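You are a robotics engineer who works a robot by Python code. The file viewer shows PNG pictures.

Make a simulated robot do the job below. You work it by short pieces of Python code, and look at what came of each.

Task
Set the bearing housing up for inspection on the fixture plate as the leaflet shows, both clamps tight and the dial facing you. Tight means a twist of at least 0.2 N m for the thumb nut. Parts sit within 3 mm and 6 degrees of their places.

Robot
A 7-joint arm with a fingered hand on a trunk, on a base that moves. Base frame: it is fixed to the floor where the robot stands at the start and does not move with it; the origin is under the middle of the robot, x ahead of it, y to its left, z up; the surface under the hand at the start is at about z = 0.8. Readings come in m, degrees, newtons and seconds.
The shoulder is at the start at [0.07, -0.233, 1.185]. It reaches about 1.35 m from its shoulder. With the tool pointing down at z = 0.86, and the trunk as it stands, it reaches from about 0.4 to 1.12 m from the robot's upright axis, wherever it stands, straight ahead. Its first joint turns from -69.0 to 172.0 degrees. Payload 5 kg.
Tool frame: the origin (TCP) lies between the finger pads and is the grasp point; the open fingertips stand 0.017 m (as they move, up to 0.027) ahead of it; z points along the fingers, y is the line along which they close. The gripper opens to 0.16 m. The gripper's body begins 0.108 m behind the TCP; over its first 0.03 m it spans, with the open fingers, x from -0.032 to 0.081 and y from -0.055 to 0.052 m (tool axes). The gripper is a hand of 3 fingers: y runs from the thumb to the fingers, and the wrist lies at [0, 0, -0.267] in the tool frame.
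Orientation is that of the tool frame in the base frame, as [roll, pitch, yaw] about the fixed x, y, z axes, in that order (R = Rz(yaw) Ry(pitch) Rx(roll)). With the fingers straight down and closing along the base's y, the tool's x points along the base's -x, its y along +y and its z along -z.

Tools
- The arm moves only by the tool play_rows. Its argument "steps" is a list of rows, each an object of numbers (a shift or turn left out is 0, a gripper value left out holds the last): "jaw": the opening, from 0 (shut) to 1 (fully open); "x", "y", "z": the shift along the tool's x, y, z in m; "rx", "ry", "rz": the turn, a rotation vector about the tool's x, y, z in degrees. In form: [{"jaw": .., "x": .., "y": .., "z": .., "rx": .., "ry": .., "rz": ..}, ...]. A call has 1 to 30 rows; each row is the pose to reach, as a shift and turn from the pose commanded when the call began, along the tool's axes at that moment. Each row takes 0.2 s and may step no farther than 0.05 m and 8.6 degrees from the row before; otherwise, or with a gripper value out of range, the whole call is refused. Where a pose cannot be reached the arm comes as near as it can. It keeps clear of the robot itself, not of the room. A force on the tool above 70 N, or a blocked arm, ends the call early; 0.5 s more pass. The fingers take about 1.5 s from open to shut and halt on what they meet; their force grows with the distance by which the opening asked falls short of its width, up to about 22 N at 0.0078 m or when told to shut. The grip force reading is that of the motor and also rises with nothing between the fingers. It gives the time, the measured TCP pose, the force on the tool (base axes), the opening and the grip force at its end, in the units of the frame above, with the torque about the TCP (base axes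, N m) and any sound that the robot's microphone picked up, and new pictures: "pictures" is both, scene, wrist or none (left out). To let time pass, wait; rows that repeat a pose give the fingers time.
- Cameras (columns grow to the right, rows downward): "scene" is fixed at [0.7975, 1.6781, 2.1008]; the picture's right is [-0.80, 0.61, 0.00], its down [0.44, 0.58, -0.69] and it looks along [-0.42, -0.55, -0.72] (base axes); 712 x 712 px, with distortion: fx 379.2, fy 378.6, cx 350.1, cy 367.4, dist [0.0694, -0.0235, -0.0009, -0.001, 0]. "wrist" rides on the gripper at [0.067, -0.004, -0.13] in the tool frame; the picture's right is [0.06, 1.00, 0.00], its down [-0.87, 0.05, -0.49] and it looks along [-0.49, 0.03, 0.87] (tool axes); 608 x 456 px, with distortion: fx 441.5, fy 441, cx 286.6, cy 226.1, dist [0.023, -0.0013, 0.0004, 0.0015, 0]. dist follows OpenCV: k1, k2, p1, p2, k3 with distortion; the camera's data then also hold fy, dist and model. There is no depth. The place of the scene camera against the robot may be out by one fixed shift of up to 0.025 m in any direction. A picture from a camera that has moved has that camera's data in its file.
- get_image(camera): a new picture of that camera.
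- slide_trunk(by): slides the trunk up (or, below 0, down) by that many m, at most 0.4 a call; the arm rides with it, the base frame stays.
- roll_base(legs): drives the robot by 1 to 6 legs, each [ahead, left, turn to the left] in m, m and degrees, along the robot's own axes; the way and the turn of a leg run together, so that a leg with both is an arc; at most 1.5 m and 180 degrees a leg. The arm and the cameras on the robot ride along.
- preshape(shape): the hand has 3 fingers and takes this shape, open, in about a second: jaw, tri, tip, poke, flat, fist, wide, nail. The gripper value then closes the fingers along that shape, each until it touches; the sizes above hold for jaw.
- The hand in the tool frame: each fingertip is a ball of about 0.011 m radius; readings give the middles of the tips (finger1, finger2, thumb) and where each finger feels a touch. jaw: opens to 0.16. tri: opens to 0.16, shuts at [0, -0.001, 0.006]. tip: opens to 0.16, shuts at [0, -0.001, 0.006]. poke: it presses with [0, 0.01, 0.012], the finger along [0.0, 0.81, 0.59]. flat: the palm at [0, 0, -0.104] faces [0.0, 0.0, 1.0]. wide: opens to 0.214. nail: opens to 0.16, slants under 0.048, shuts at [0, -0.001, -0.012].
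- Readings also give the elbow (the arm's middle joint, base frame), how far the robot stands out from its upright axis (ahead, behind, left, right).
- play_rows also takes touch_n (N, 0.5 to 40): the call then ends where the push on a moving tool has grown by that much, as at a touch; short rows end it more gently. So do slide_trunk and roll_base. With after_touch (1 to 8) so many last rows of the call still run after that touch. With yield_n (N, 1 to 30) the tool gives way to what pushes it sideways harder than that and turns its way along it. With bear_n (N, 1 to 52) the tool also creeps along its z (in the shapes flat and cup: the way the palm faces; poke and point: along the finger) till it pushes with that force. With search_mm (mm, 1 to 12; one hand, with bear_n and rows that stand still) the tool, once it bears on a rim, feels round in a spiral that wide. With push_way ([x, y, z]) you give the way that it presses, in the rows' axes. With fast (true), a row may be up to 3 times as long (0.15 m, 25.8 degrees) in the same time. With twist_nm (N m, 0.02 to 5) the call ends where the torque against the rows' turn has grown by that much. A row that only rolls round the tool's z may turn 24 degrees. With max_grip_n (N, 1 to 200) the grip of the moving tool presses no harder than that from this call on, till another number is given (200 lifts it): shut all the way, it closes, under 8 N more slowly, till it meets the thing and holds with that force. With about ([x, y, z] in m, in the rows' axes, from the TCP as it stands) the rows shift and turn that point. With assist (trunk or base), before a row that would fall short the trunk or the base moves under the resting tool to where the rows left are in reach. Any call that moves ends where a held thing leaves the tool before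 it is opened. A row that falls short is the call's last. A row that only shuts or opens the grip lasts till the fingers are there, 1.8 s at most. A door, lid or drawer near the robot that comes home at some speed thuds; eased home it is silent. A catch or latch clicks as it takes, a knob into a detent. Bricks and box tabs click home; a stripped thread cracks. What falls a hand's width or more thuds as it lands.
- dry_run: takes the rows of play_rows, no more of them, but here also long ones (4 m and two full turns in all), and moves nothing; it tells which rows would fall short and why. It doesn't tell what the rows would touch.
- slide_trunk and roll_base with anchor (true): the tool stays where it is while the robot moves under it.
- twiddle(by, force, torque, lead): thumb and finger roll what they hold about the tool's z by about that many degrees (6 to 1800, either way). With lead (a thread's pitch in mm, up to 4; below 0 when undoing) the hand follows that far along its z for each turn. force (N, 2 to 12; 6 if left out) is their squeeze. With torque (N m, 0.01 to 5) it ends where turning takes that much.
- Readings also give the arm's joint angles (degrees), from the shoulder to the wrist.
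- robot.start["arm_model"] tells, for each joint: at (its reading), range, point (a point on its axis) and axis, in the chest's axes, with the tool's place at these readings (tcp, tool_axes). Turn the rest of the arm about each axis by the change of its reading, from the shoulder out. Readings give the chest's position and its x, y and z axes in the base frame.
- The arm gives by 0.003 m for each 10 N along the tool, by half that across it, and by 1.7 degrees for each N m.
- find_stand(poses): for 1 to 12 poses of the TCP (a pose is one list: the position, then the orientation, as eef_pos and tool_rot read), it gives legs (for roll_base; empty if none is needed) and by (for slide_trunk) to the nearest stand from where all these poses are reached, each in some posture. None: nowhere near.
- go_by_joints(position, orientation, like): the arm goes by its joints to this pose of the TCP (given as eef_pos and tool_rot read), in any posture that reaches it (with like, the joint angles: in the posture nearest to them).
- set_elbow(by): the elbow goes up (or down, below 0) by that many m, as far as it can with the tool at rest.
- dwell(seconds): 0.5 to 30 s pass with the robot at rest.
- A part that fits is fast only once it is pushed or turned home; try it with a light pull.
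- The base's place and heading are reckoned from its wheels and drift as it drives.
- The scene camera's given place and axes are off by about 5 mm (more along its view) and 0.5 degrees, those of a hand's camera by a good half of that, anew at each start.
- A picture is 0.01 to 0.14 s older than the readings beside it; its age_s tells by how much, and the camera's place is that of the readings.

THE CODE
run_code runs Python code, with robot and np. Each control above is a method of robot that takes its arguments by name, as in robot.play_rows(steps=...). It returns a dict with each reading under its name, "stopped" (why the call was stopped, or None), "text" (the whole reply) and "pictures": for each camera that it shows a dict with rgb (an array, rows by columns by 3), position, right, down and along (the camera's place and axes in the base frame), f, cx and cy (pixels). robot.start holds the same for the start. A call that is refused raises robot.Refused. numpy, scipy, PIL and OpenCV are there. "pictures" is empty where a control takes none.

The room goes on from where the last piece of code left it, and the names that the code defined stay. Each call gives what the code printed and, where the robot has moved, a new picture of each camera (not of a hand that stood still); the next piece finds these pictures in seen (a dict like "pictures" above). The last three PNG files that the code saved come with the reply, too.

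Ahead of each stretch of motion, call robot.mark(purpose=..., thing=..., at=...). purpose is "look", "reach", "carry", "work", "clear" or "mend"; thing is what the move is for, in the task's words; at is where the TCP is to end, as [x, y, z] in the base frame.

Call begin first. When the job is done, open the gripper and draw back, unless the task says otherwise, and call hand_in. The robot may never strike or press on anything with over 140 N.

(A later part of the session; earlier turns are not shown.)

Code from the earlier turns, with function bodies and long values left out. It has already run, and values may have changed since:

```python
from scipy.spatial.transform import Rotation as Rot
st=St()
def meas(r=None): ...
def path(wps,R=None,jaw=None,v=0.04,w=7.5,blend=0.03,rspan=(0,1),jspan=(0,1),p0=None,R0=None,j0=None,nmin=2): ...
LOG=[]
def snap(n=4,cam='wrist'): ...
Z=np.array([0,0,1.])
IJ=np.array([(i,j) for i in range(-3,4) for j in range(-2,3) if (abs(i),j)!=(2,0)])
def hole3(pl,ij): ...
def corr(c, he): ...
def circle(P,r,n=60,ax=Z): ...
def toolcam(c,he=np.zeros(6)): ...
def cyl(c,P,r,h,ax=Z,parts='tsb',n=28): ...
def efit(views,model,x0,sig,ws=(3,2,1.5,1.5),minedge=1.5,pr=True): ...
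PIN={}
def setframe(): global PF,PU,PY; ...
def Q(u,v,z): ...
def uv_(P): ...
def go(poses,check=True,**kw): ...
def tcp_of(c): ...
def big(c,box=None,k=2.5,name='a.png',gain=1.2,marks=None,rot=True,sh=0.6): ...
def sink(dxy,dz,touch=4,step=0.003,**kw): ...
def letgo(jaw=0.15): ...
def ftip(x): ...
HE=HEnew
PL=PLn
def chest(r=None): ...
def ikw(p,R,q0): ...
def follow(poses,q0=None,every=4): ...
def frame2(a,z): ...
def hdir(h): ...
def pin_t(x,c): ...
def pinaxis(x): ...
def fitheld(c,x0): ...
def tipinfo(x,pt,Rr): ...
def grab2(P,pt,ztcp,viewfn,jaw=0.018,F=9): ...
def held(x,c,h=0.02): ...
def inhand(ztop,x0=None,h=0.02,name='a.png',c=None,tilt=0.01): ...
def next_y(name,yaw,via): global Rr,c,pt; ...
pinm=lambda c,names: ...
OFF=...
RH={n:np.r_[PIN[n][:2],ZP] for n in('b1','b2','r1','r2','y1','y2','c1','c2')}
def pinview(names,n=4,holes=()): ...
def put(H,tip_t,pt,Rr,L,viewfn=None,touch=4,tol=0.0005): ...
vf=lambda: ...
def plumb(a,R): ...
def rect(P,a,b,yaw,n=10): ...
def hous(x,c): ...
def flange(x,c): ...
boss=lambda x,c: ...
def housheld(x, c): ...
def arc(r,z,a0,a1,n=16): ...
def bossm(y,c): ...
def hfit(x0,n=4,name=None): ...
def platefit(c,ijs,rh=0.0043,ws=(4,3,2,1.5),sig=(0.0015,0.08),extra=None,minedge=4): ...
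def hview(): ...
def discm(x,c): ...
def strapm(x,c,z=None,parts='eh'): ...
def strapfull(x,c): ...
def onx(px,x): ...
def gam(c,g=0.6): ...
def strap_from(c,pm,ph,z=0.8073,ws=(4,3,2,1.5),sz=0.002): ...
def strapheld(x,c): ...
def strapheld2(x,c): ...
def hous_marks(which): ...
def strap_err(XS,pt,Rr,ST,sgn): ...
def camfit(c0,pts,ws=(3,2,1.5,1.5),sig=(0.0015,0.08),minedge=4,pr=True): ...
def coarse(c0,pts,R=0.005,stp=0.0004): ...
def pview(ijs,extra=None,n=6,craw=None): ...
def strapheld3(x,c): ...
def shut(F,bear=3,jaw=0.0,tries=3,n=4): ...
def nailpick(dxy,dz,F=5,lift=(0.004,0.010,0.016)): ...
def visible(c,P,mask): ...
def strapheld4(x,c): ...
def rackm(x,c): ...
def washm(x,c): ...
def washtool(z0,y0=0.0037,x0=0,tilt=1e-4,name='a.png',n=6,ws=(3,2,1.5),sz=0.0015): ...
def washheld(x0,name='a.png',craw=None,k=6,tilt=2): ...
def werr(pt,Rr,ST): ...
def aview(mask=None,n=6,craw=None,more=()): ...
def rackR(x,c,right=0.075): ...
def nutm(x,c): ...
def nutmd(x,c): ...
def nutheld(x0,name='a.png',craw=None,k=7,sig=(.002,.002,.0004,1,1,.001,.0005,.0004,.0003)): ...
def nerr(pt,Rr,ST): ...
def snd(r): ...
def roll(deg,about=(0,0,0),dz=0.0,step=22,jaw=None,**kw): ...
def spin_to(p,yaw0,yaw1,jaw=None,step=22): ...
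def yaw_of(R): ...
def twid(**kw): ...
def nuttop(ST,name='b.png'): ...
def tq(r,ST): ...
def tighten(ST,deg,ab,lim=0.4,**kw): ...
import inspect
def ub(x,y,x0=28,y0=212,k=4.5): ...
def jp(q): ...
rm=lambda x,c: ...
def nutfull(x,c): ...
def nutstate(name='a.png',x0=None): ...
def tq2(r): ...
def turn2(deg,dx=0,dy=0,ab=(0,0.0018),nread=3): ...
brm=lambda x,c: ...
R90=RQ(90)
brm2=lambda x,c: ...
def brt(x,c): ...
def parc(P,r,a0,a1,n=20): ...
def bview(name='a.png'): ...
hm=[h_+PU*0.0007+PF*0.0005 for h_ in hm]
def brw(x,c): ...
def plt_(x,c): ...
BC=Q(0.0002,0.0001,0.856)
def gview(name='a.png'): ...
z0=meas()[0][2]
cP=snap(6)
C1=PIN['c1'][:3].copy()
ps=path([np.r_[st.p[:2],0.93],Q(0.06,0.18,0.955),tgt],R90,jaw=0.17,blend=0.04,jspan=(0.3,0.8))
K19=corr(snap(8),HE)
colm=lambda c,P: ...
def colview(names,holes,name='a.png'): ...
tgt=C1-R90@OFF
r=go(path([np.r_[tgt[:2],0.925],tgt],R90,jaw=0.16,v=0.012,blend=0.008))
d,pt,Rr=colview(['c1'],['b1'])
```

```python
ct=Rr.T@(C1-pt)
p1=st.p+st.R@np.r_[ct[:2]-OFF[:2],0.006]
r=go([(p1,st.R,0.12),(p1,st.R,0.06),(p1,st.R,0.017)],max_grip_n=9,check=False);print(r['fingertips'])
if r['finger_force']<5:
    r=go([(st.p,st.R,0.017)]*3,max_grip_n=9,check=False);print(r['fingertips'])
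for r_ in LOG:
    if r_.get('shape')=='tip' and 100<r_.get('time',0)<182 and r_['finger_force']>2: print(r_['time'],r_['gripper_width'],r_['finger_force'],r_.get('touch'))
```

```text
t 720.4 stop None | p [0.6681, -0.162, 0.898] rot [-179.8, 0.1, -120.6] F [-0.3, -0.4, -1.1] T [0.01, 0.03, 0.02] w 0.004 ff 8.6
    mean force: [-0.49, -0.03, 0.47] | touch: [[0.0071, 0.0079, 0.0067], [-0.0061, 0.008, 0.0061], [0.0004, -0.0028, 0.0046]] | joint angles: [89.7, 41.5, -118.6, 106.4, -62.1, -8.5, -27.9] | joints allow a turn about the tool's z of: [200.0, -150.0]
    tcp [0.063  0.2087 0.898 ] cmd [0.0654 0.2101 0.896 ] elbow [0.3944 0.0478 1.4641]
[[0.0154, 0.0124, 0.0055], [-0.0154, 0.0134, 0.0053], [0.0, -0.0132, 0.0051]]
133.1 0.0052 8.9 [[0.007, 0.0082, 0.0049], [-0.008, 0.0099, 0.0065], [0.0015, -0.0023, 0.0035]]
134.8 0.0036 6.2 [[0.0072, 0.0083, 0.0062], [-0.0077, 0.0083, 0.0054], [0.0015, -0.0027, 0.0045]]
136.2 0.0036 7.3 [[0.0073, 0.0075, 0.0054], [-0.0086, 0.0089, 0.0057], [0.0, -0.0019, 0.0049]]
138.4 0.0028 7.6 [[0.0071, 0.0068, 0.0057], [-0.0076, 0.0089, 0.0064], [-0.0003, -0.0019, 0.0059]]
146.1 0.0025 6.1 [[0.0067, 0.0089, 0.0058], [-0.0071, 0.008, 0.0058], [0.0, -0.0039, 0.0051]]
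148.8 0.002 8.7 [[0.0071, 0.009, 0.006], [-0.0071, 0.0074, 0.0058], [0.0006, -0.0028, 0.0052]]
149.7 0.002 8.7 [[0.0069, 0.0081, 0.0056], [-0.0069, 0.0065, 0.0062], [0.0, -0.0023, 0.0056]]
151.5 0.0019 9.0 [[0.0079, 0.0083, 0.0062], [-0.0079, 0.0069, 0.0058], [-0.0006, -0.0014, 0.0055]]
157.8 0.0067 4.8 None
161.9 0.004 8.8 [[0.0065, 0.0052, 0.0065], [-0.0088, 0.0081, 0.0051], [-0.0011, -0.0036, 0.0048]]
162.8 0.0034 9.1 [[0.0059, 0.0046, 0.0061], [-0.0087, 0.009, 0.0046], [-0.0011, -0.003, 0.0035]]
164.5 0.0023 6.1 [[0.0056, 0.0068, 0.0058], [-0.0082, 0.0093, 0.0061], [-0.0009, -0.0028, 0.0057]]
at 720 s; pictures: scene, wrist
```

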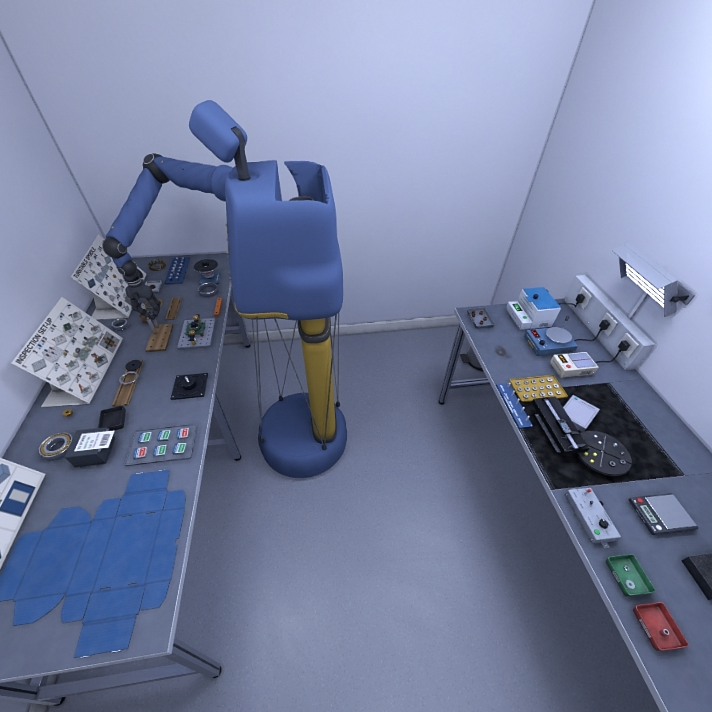

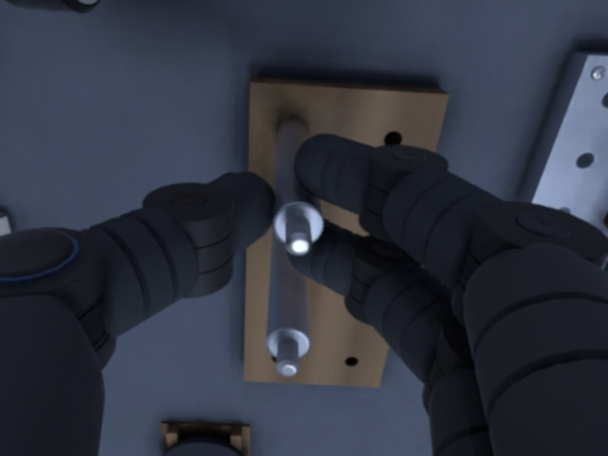

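```python
c_before=toolcam(snap(8),HE)
p0=st.p.copy();robot.mark(purpose='carry',thing='column',at=Q(0,-0.055,0.898).tolist())
r=go([(p0+Z*d_,st.R) for d_ in(0.003,0.007,0.012,0.018,0.022)]);print(r['fingertips'])
def colt(x,c):
    ax=Rot.from_rotvec([x[3],x[4],0],degrees=True).as_matrix()@[0,0,-1.]
    P=x[:3]
    L=cyl(c,P,0.0079,0.09,ax=ax,parts='tb');s1=cyl(c,P-ax*0.05,0.0079,0.04,ax=ax,parts='s')
    return L+s1+[circle(P+ax*x[5],0.0029,20,ax)]
def colheld(x0,craw=None,name='a.png',ws=(5,4,3,2,1.5)):
    craw=snap(10) if craw is None else craw;tc=toolcam(craw,HE) if 'tcp' in craw and not craw.get('istool') else craw
    x=efit([gam(tc)],colt,x0,[.0015,.0015,.0008,1.5,1.5,.0005],ws=ws,minedge=2)
    if name:big(gam(tc),(250,90,350,270),6,name,1.3,marks=colt(x,tc))
    ax=Rot.from_rotvec([x[3],x[4],0],degrees=True).as_matrix()@[0,0,-1.]
    tip=x[:3]-ax*0.102;print('tip in tool',tip);return x,tip
c_before['istool']=True
XC0,tip0=colheld([0.0005,0.005,-0.0045,0,0,0.012],c_before,'b.png')
XC,tipc=colheld(XC0)
```

```text
t 721.9 stop None | p [0.6693, -0.1617, 0.9177] rot [-179.7, 0.1, -120.6] F [0.3, 1.3, -0.3] T [0.02, 0.03, 0.04] w 0.0032 ff 8.6
    touch: [[0.0078, 0.0089, 0.0059], [-0.0069, 0.0077, 0.0058], [0.0, -0.0016, 0.0043]] | joint angles: [91.0, 42.0, -117.8, 107.7, -63.6, -7.8, -27.0] | joints allow a turn about the tool's z of: [200.0, -150.0]
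    tcp [0.0622 0.2096 0.9177] cmd [0.0654 0.2101 0.918 ] elbow [0.3964 0.0455 1.4769]
[[0.0154, 0.0124, 0.0055], [-0.0141, 0.0104, 0.0054], [-0.0004, -0.0109, 0.0041]]
fit [-0.0011  0.0056 -0.0026  0.1325  0.1408  0.0127] med px 0.30 used [61]
tip in tool [-0.0009  0.0053  0.0994]
fit [-0.0005  0.0066 -0.0035  2.2031 -0.7822  0.0135] med px 0.38 used [65]
tip in tool [-0.0019  0.0026  0.0985]
at 722 s; pictures: scene, wrist, b.png, a.png
```

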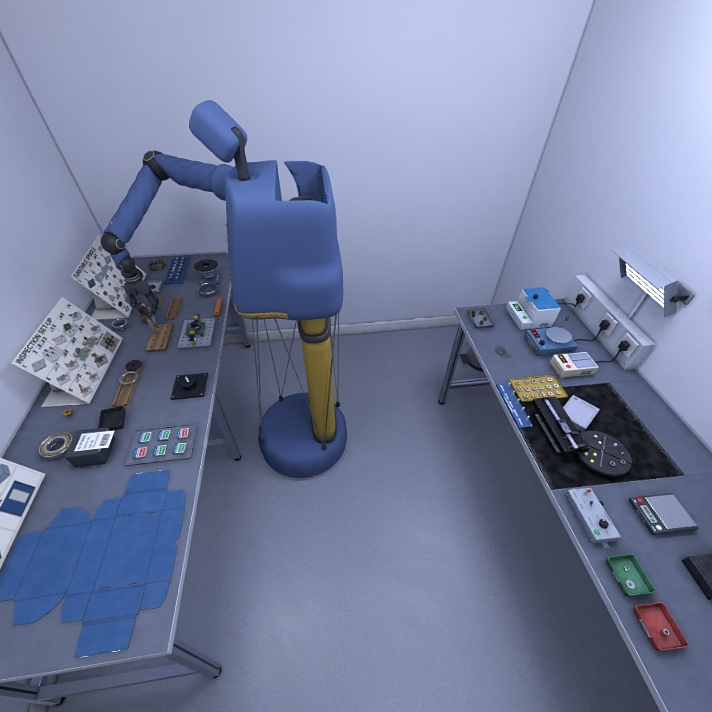

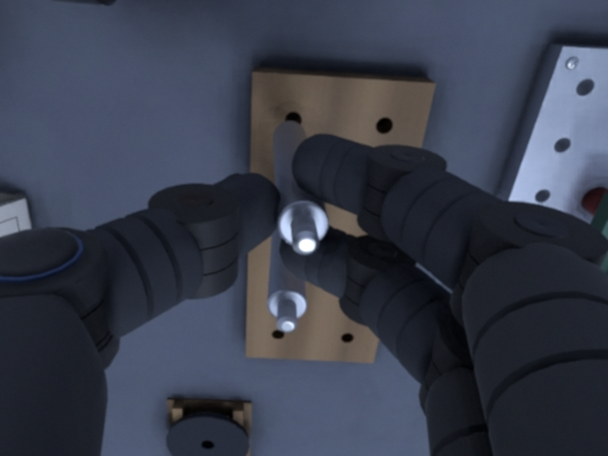

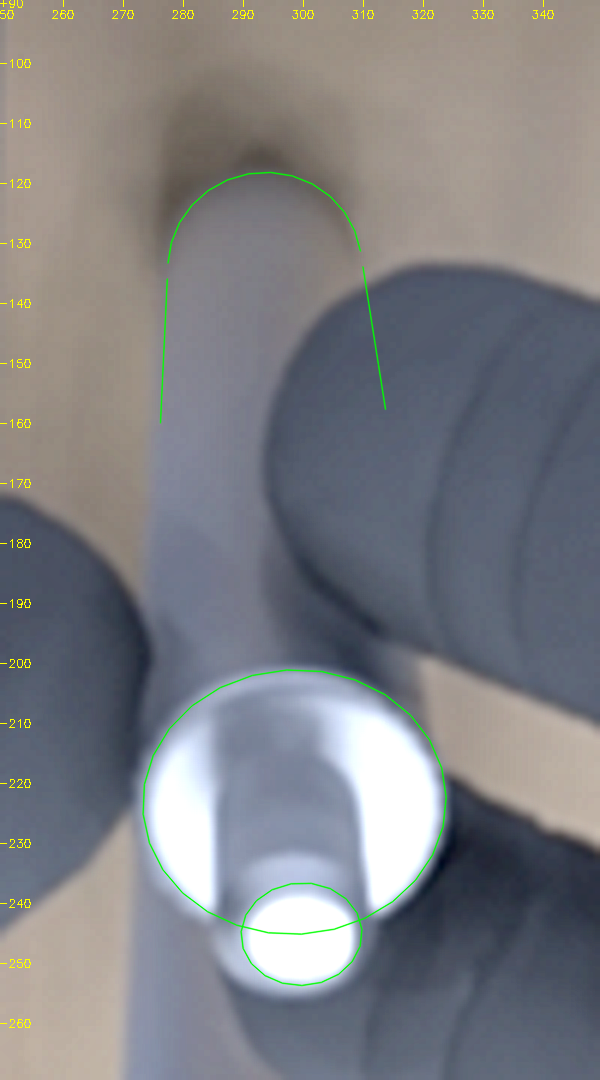

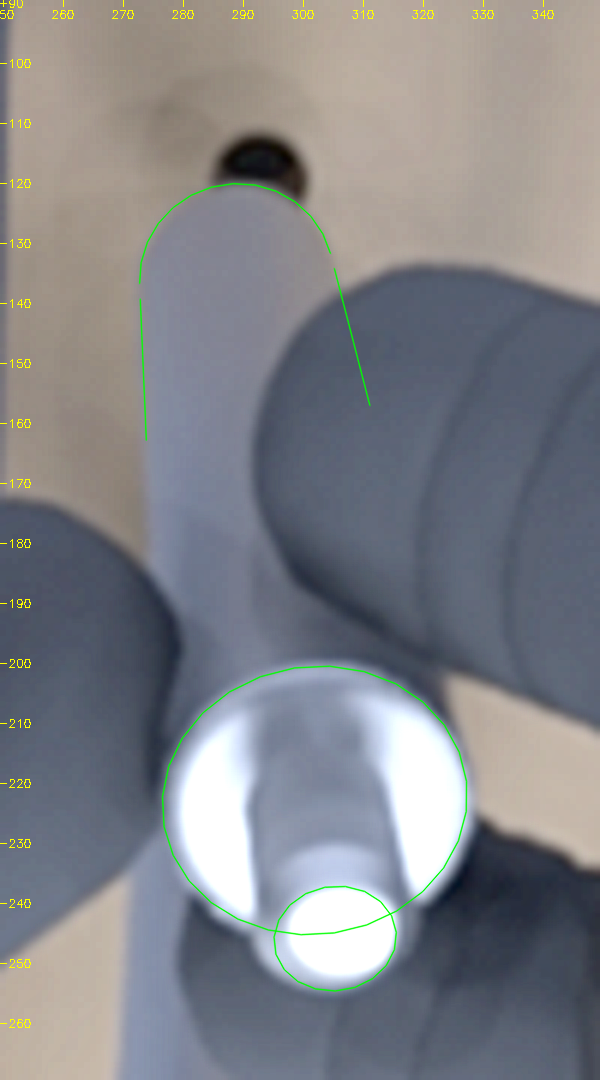

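```python
def colheld(x0,craw=None,name='a.png',ws=(5,4,3,2,1.5),zs=0.0003):
    craw=snap(10) if craw is None else craw;tc=toolcam(craw,HE) if not craw.get('istool') else craw
    x=efit([gam(tc)],colt,x0,[.0015,.0015,zs,1.5,1.5,.0005],ws=ws,minedge=2)
    if name:big(gam(tc),(250,90,350,270),6,name,1.3,marks=colt(x,tc))
    ax=Rot.from_rotvec([x[3],x[4],0],degrees=True).as_matrix()@[0,0,-1.]
    tip=x[:3]-ax*0.102;print('tip in tool',tip);return x,tip
XC0,tip0=colheld([0.0003,0.0055,-0.005,0,0,0.012],c_before,None,zs=0.00002)
XC,tipc=colheld(np.r_[0.0003,0.0066,-0.005,2.2,-0.8,0.012],None,None,zs=0.00002)
st.p,st.R=meas();pt,Rr=tcp_of(corr(snap(1),HE));st.p,st.R=pt.copy(),Rr.copy()
HF=hole3(PL,(0,-2));HBk=hole3(PL,(0,2))
Rc=R90@Rot.from_rotvec([-XC[3],-XC[4],0],degrees=True).as_matrix()
tgt=HF+Z*0.012-Rc@tipc
ps=path([np.r_[st.p[:2],0.99],np.r_[tgt[:2]+PU[:2]*0.01,0.99],np.r_[tgt[:2],0.96],tgt],Rc,blend=0.035,v=0.028)
r=go(ps);print(r['fingertips'])
craw=snap(10);XC,tipc=colheld(XC,craw,'b.png',zs=0.00002)
big(gam(corr(craw,HE)),None,1.8,'a.png',1.1,marks=[circle(hole3(PL,ij),0.0041,20) for ij in IJ])
```

```text
fit [ 0.0001  0.0053 -0.005   0.0508 -0.2134  0.0122] med px 0.21 used [59]
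tip in tool [-0.0003  0.0052  0.097 ]
fit [ 0.0002  0.0066 -0.005   2.2151 -0.9944  0.0123] med px 0.22 used [62]
tip in tool [-0.0016  0.0026  0.0969]
t 725.6 stop None | p [0.4713, 0.0284, 0.9219] rot [177.6, -0.9, -120.3] F [-0.2, 0.0, -0.1] T [0.0, 0.01, 0.02] w 0.0027 ff 8.7
    touch: [[0.0076, 0.0095, 0.0057], [-0.0075, 0.0079, 0.0048], [0.0008, -0.0024, 0.0057]] | joint angles: [86.1, 39.5, -121.0, 136.5, -68.9, -23.5, 2.0] | joints allow a turn about the tool's z of: [170.0, -170.0]
    tcp [-0.0007 -0.0576  0.9219] cmd [-0.0001 -0.0536  0.921 ] elbow [0.3753 0.0571 1.4382]
[[0.0154, 0.0124, 0.0055], [-0.0141, 0.0104, 0.0054], [-0.0004, -0.0109, 0.0041]]
fit [ 0.0001  0.0068 -0.005   2.2538 -1.0411  0.0124] med px 0.21 used [65]
tip in tool [-0.0018  0.0028  0.0969]
at 726 s; pictures: scene, wrist, b.png, a.png
```

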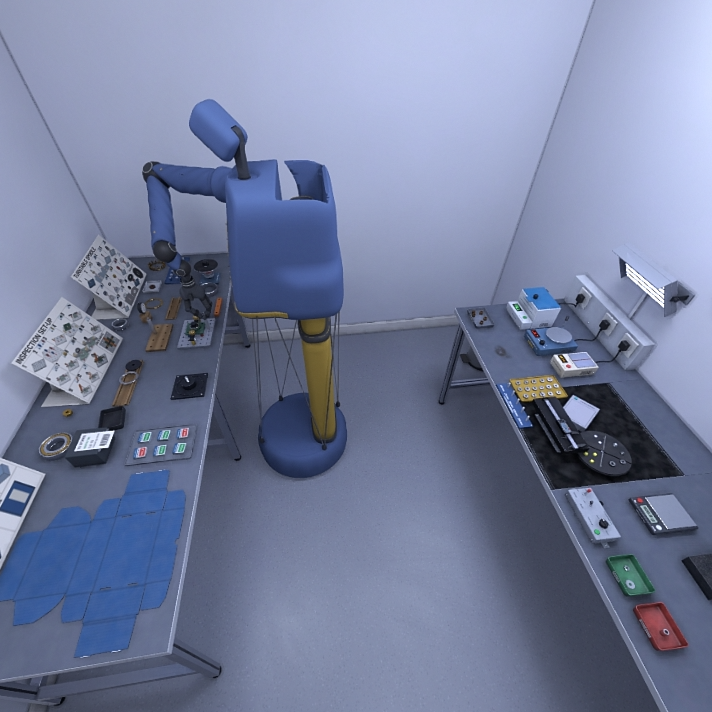

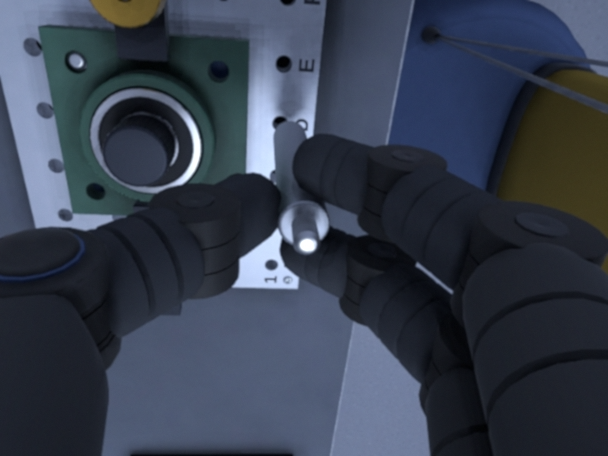

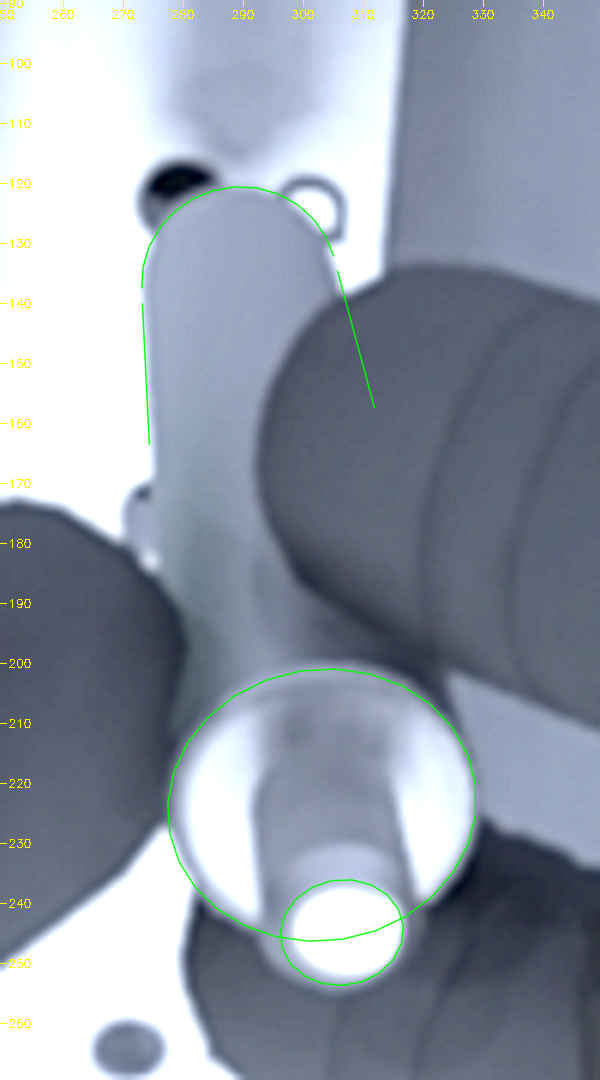

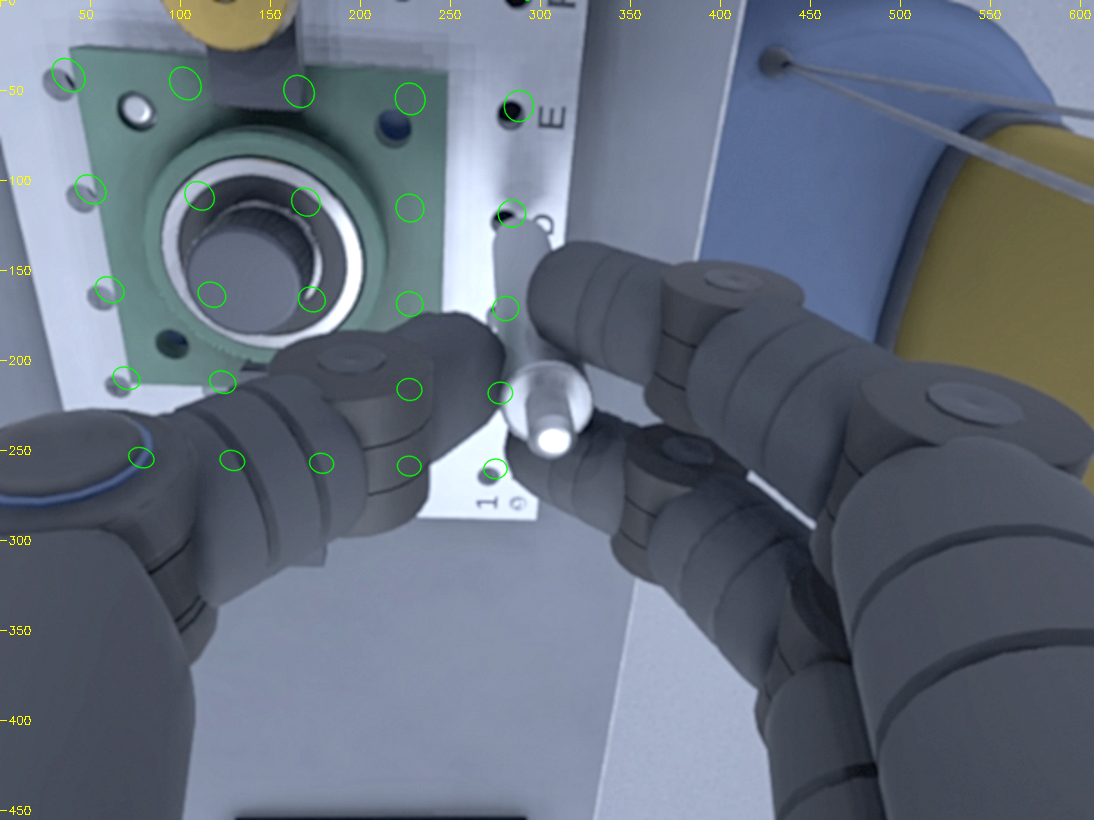

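```python
hm4=[h_+PU*0.0012+PF*0.0006 for h_ in hous_marks([4,5,6,7])]
def hsel(su,sv): return [h_ for h_ in hm4 if np.sign(uv_(h_.mean(0))[0])==su and np.sign(uv_(h_.mean(0))[1])==sv][0]
def cview(H,ijs,ex,name='a.png',craw=None):
    global XC,tipc
    craw=snap(8) if craw is None else craw
    d,pt,Rr=pview(ijs,extra=ex,craw=craw);XC,tipc=colheld(XC,craw,None,ws=(3,2,1.5),zs=0.00002)
    e=pt+Rr@tipc-H;ax=Rr@Rot.from_rotvec([XC[3],XC[4],0],degrees=True).as_matrix()@[0,0,-1.]
    print('tip - hole',np.round([e@PU,e@PF,e[2]],4),'lean deg',np.degrees([ax@PU,ax@PF]))
    big(gam(d),(200,30,380,290),4,name,1.0,marks=d['pts']+[circle(H,0.0041,20),circle(H+e,0.004,20)]+[l@Rr.T+pt for l in colt(XC,toolcam(craw,HE))]);return d,pt,Rr,e,ax
IJF=[(1,-2),(-3,-2),(0,2),(-1,2),(-2,2)];EXF=[hsel(1,-1),hsel(1,1),hsel(-1,1)]
d,pt,Rr,e,ax=cview(HF,IJF,EXF,'b.png',craw)
def align(e,ax,h):
    dR_=Rot.from_rotvec(np.cross(ax,Z)).as_matrix() if np.linalg.norm(ax[:2])>0.006 else np.eye(3)
    Rn=dR_@st.R;pn=st.p-e+Z*h+(st.R-Rn)@tipc
    return go([(st.p+(pn-st.p)*[0.6,0.6,0.3],Rn),(st.p+(pn-st.p)*[1,1,0.7],Rn),(pn,Rn)])
robot.mark(purpose='work',thing='column',at=Q(0,-0.054,0.897).tolist())
r=align(e,ax,0.003)
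d,pt,Rr,e,ax=cview(HF,IJF,EXF)
```

```text
fit [-0.0008  0.0023  0.0006 -0.4959 -0.0768 -0.1515] med px 0.22 used [135]
tcp [ 0.0014 -0.0564  0.9207] cmd [-0.0001 -0.0536  0.921 ] meas [-0.0007 -0.0576  0.9219]
fit [ 0.0001  0.0068 -0.005   2.2494 -1.0915  0.0123] med px 0.18 used [62]
tip in tool [-0.0018  0.0028  0.0969]
tip - hole [ 0.0004 -0.0038  0.0117] lean deg [0.6392 0.4388]
t 726.5 stop None | p [0.4742, 0.025, 0.9128] rot [177.9, -1.5, -120.8] F [0.2, -0.8, -1.2] T [0.0, 0.06, 0.01] w 0.0027 ff 9.4
    touch: [[0.0081, 0.009, 0.0057], [-0.007, 0.008, 0.0044], [0.0001, -0.0018, 0.005]] | joint angles: [86.0, 38.8, -121.9, 135.6, -68.4, -24.2, 2.3] | joints allow a turn about the tool's z of: [170.0, -170.0]
    tcp [ 0.0007 -0.0533  0.9128] cmd [-0.0016 -0.0506  0.9124] elbow [0.3732 0.0608 1.4358]
fit [-0.      0.002  -0.0004 -0.4869  0.0002 -0.1307] med px 0.27 used [134]
tcp [ 0.0013 -0.0523  0.9123] cmd [-0.0016 -0.0506  0.9124] meas [ 0.0007 -0.0533  0.9128]
fit [ 0.0001  0.0068 -0.005   2.1714 -1.0008  0.0123] med px 0.10 used [59]
tip in tool [-0.0017  0.003   0.0969]
tip - hole [0.0012 0.0007 0.0033] lean deg [0.0058 0.2323]
at 727 s; pictures: scene, wrist, b.png, a.png
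```

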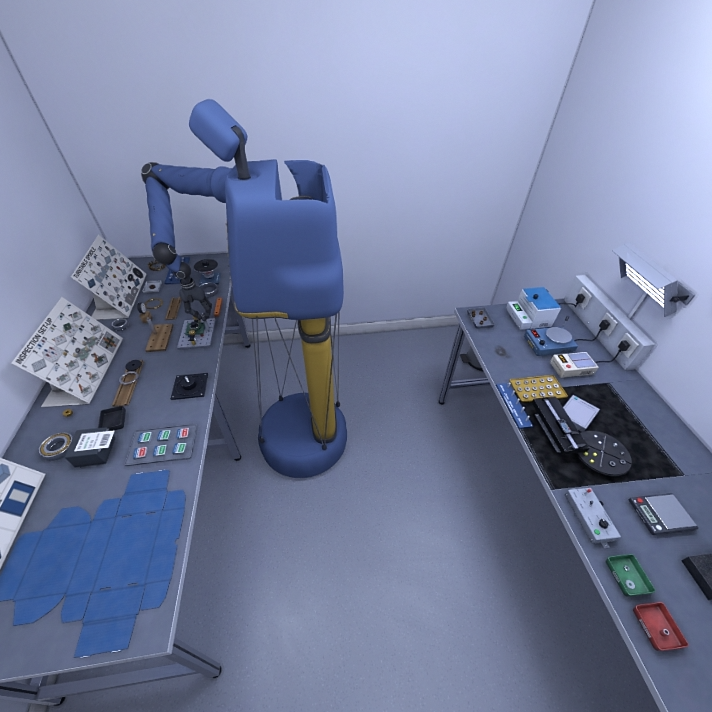

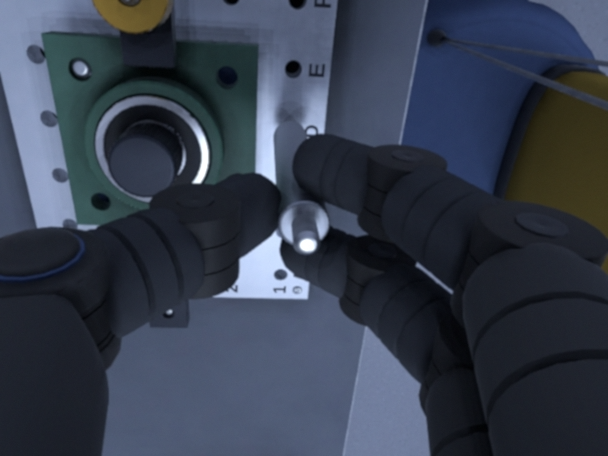

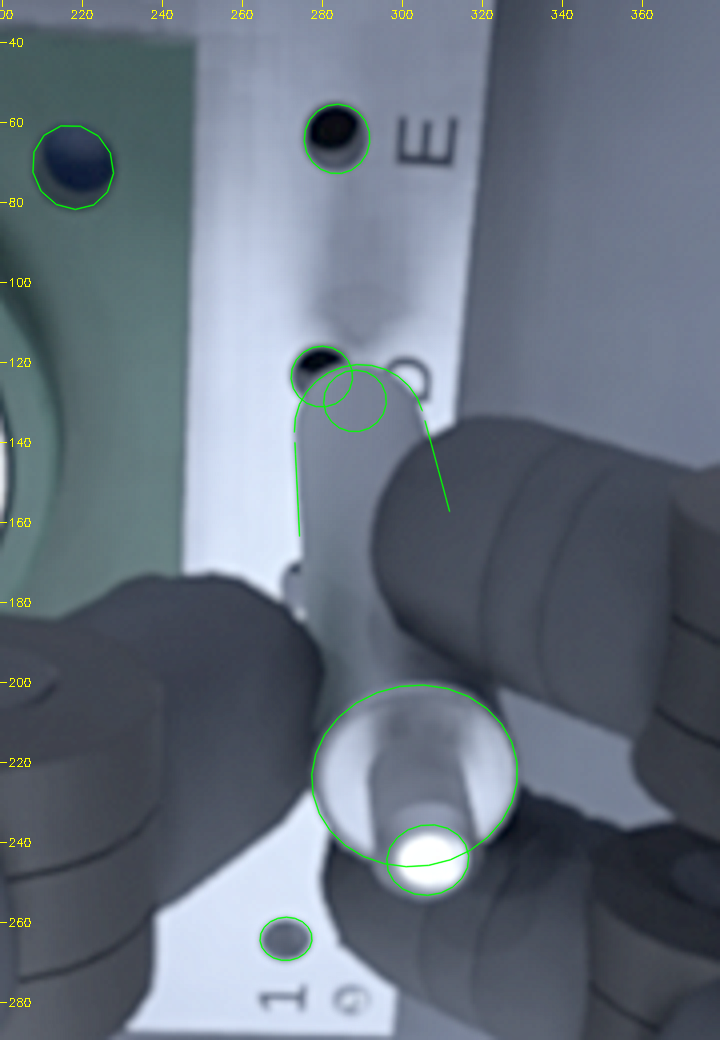

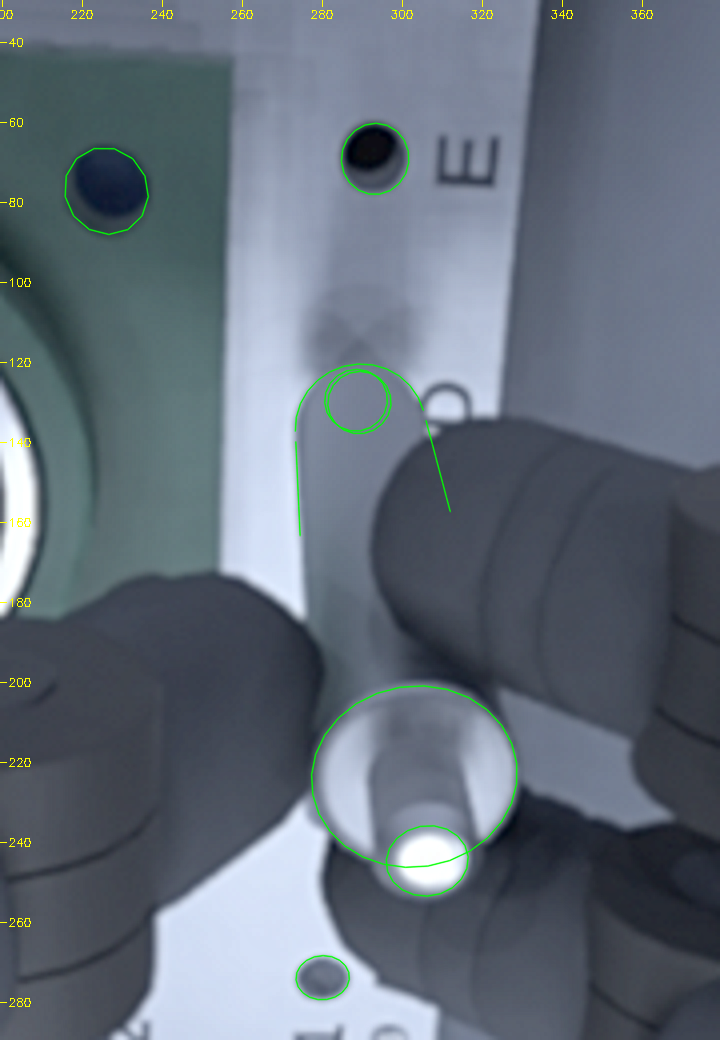

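```python
r=sink(-e*0.85,-0.018,touch=3.5,step=0.002)
d,pt,Rr,e,ax=cview(HF,IJF,EXF)
```

```text
t 729.0 stop stopped in row 9: the force on the tool changed by as much as was asked; the commanded pose now lies on the row's line, as far along as the tool got | p [0.4738, 0.0276, 0.8956] rot [177.9, -1.5, -120.8] F [-0.1, -0.6, 1.8] T [-0.02, -0.02, 0.0] w 0.0029 ff 8.7
    touch: [[0.0077, 0.008, 0.0064], [-0.0076, 0.0082, 0.0046], [0.0001, -0.0029, 0.0047]] | joint angles: [84.3, 38.6, -122.2, 134.3, -67.6, -25.7, 1.2] | joints allow a turn about the tool's z of: [170.0, -170.0] | stopped in row 9: the force on the tool changed by as much as was asked; the commanded pose now lies on the row's line, as far along as the tool got
    tcp [-0.0013 -0.055   0.8956] cmd [-0.0013 -0.055   0.8956] elbow [0.3697 0.0603 1.4206]
fit [-0.0005  0.0016  0.0001 -0.417  -0.0449 -0.098 ] med px 0.14 used [104]
tcp [ 0.0002 -0.0537  0.8964] cmd [-0.0013 -0.055   0.8956] meas [-0.0013 -0.055   0.8956]
fit [ 0.0001  0.0068 -0.005   2.2889 -1.7164  0.0127] med px 0.16 used [59]
tip in tool [-0.0029  0.0027  0.0969]
tip - hole [-0.0011 -0.0003 -0.0127] lean deg [ 0.7458 -0.0063]
at 729 s; pictures: scene, wrist, a.png
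```

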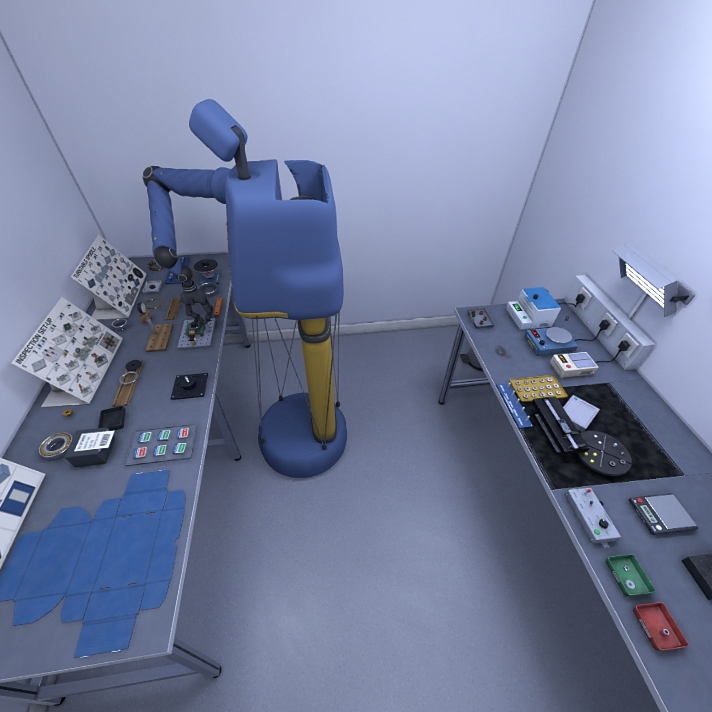

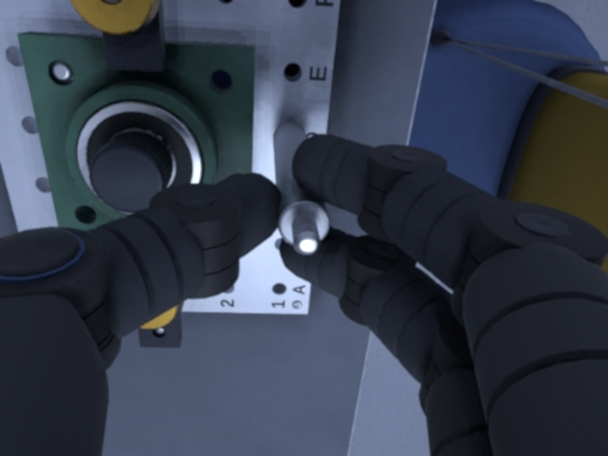

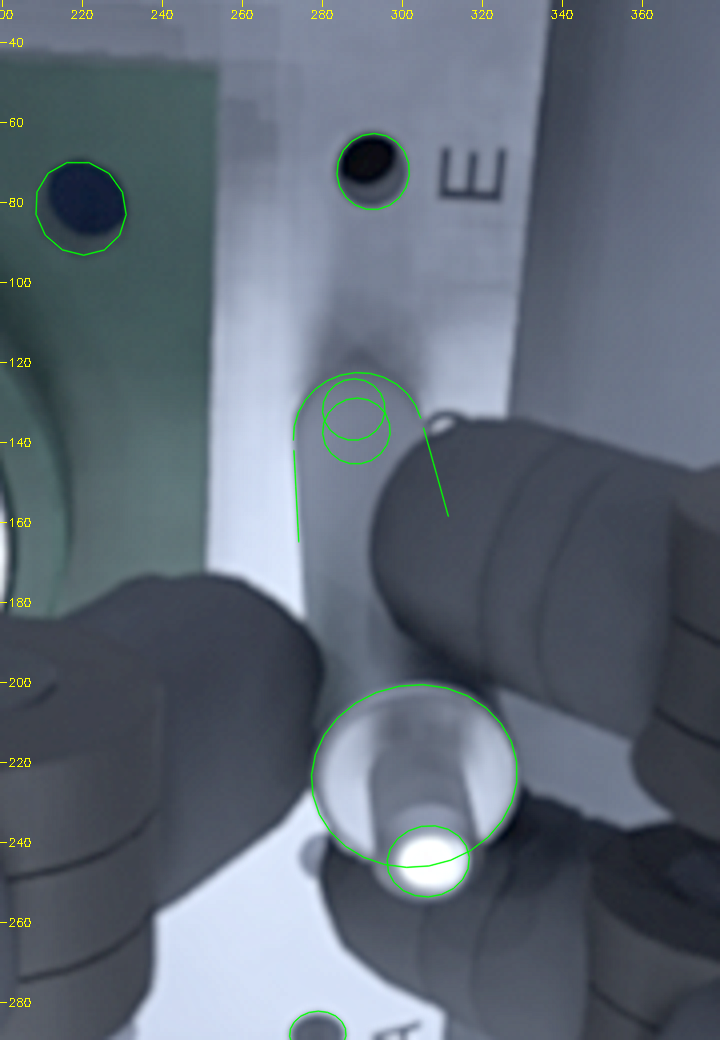

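```python
robot.mark(purpose='clear',thing='column',at=Q(0,-0.054,0.945).tolist())
r=go([(st.p,st.R,0.16)],check=False,quiet=True)
st.p,st.R=pt.copy(),Rr.copy()
C2=PIN['c2'][:3].copy();tgt=C2-R90@OFF;tgt[2]=0.935
robot.mark(purpose='reach',thing='column',at=np.r_[tgt[:2],0.897].tolist())
ps=path([np.r_[st.p[:2],0.965],Q(0.014,0.19,0.96),tgt],R90,blend=0.025,rspan=(0.2,0.8))
r=go(ps)
d,pt,Rr=colview(['c2'],['b1','r2','y2','c1'],'b.png')
st.p,st.R=pt.copy(),Rr.copy()
tgt=C2-R90@OFF;tgt[2]=0.902
r=go(path([np.r_[tgt[:2],0.925],tgt],R90,jaw=0.16,v=0.012,blend=0.008))
d,pt,Rr=colview(['c2'],['b1','c1'])
```

```text
t 732.5 stop None | p [0.6949, -0.1192, 0.9376] rot [180.0, -0.5, -120.2] F [-0.1, 0.7, 0.3] T [0.0, 0.02, -0.05] w 0.0264 ff 0.0
    joint angles: [91.6, 37.4, -116.3, 108.3, -66.1, -7.0, -21.9] | joints allow a turn about the tool's z of: [200.0, -150.0]
    tcp [0.0126 0.21   0.9376] cmd [0.0157 0.209  0.935 ] elbow [0.3591 0.0736 1.4817]
fit [-0.0009  0.0002  0.0007 -0.0647 -0.1693 -0.2435] med px 0.39 used [119]
tcp [0.0135 0.2089 0.9371] column in tool [0.0012 0.0049 0.0349]
t 733.7 stop None | p [0.6918, -0.1196, 0.9024] rot [-179.6, 0.0, -120.8] F [-0.4, 0.7, -0.4] T [0.0, -0.03, 0.02] w 0.0264 ff 0.2
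    joint angles: [88.8, 37.3, -117.2, 106.4, -63.3, -9.2, -23.4] | joints allow a turn about the tool's z of: [200.0, -150.0]
    tcp [0.0145 0.2076 0.9024] cmd [0.0157 0.209  0.902 ] elbow [0.3576 0.0661 1.4578]
fit [ 0.0001  0.     -0.0002 -0.0458  0.0008  0.0404] med px 0.28 used [83]
tcp [0.0168 0.2088 0.9023] column in tool [-0.0018  0.0048  0.0001]
at 734 s; pictures: scene, wrist, b.png, a.png
```

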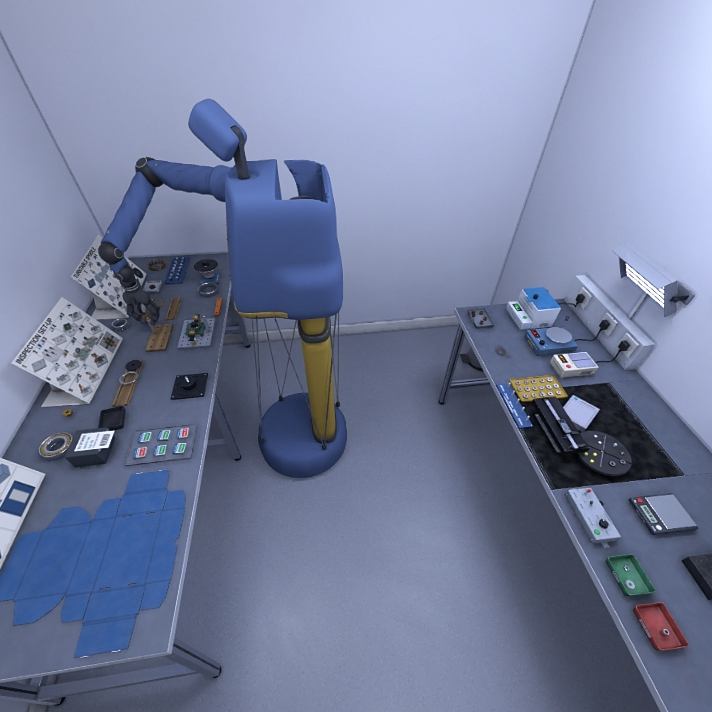

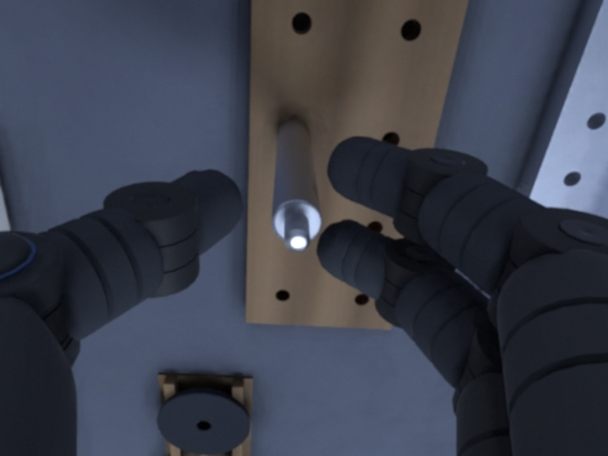

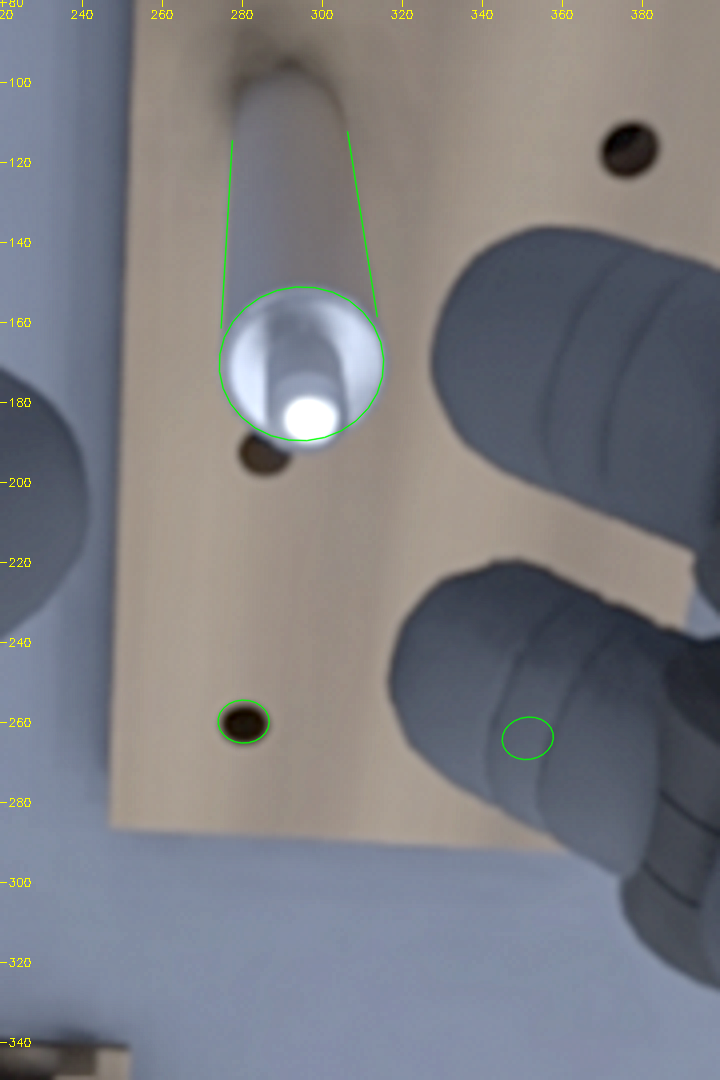

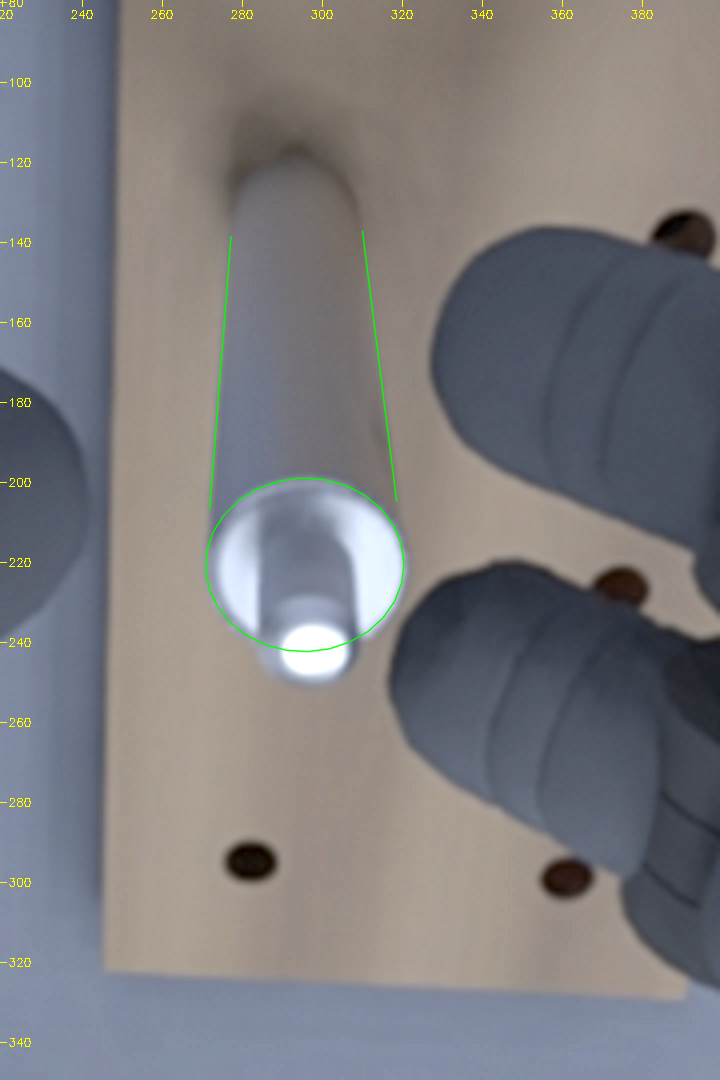

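```python
ct=Rr.T@(C2-pt)
p1=st.p+st.R@np.r_[ct[:2]-OFF[:2],0.005]
r=go([(p1,st.R,0.12),(p1,st.R,0.06),(p1,st.R,0.017)],max_grip_n=9,check=False);print(r['fingertips'])
if r['finger_force']<5:
    r=go([(st.p,st.R,0.017)]*3,max_grip_n=9,check=False);print(r['fingertips'])
assert r['finger_force']>5
d,pt,Rr=colview(['c2'],['c1','y2'],'b.png');zt=(Rr.T@(C2-pt))[2]
p0=st.p.copy();robot.mark(purpose='carry',thing='column',at=Q(0,0.066,0.897).tolist())
r=go([(p0+Z*d_,st.R) for d_ in(0.003,0.007,0.012,0.018,0.024)]);print(r['fingertips'])
XC,tipc=colheld(np.r_[0.0,0.0063,zt,1.5,-0.5,0.0123],zs=0.00002)
```

```text
t 735.6 stop None | p [0.6931, -0.1199, 0.8963] rot [-179.6, 0.0, -120.8] F [-0.2, 0.1, -0.1] T [0.02, 0.02, 0.0] w 0.0075 ff 9.0
    mean force: [-0.01, 0.31, 0.48] | touch: [[0.0085, 0.0084, 0.0058], [-0.0067, 0.0076, 0.0061], [0.0007, -0.0022, 0.0041]] | joint angles: [88.3, 37.1, -117.2, 106.0, -63.0, -9.4, -23.6] | joints allow a turn about the tool's z of: [200.0, -150.0]
    tcp [0.0141 0.2088 0.8963] cmd [0.0146 0.2092 0.897 ] elbow [0.3571 0.0702 1.4578]
[[0.0156, 0.0133, 0.0051], [-0.0146, 0.0129, 0.0062], [0.0002, -0.013, 0.005]]
fit [-0.0009 -0.0005 -0.0016  0.1734 -0.3202 -0.1128] med px 0.39 used [79]
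tcp [0.0155 0.2095 0.8969] column in tool [-0.0005  0.0055 -0.0052]
t 737.1 stop None | p [0.6943, -0.1189, 0.9208] rot [-179.6, 0.0, -120.7] F [0.4, -0.1, -0.2] T [-0.03, -0.02, 0.0] w 0.0043 ff 9.3
    touch: [[0.0087, 0.0088, 0.0052], [-0.0065, 0.0089, 0.0053], [0.0004, -0.0023, 0.0041]] | joint angles: [89.9, 37.6, -116.3, 107.5, -64.7, -8.4, -22.6] | joints allow a turn about the tool's z of: [200.0, -150.0]
    tcp [0.0126 0.2094 0.9208] cmd [0.0146 0.2092 0.921 ] elbow [0.3611 0.0709 1.4683]
[[0.0156, 0.0133, 0.0051], [-0.0145, 0.0093, 0.0052], [-0.0007, -0.0121, 0.0036]]
fit [ 0.0004  0.0066 -0.0052  1.6867 -1.313   0.0125] med px 0.16 used [61]
tip in tool [-0.0019  0.0036  0.0967]
at 737 s; pictures: scene, wrist, b.png, a.png
```

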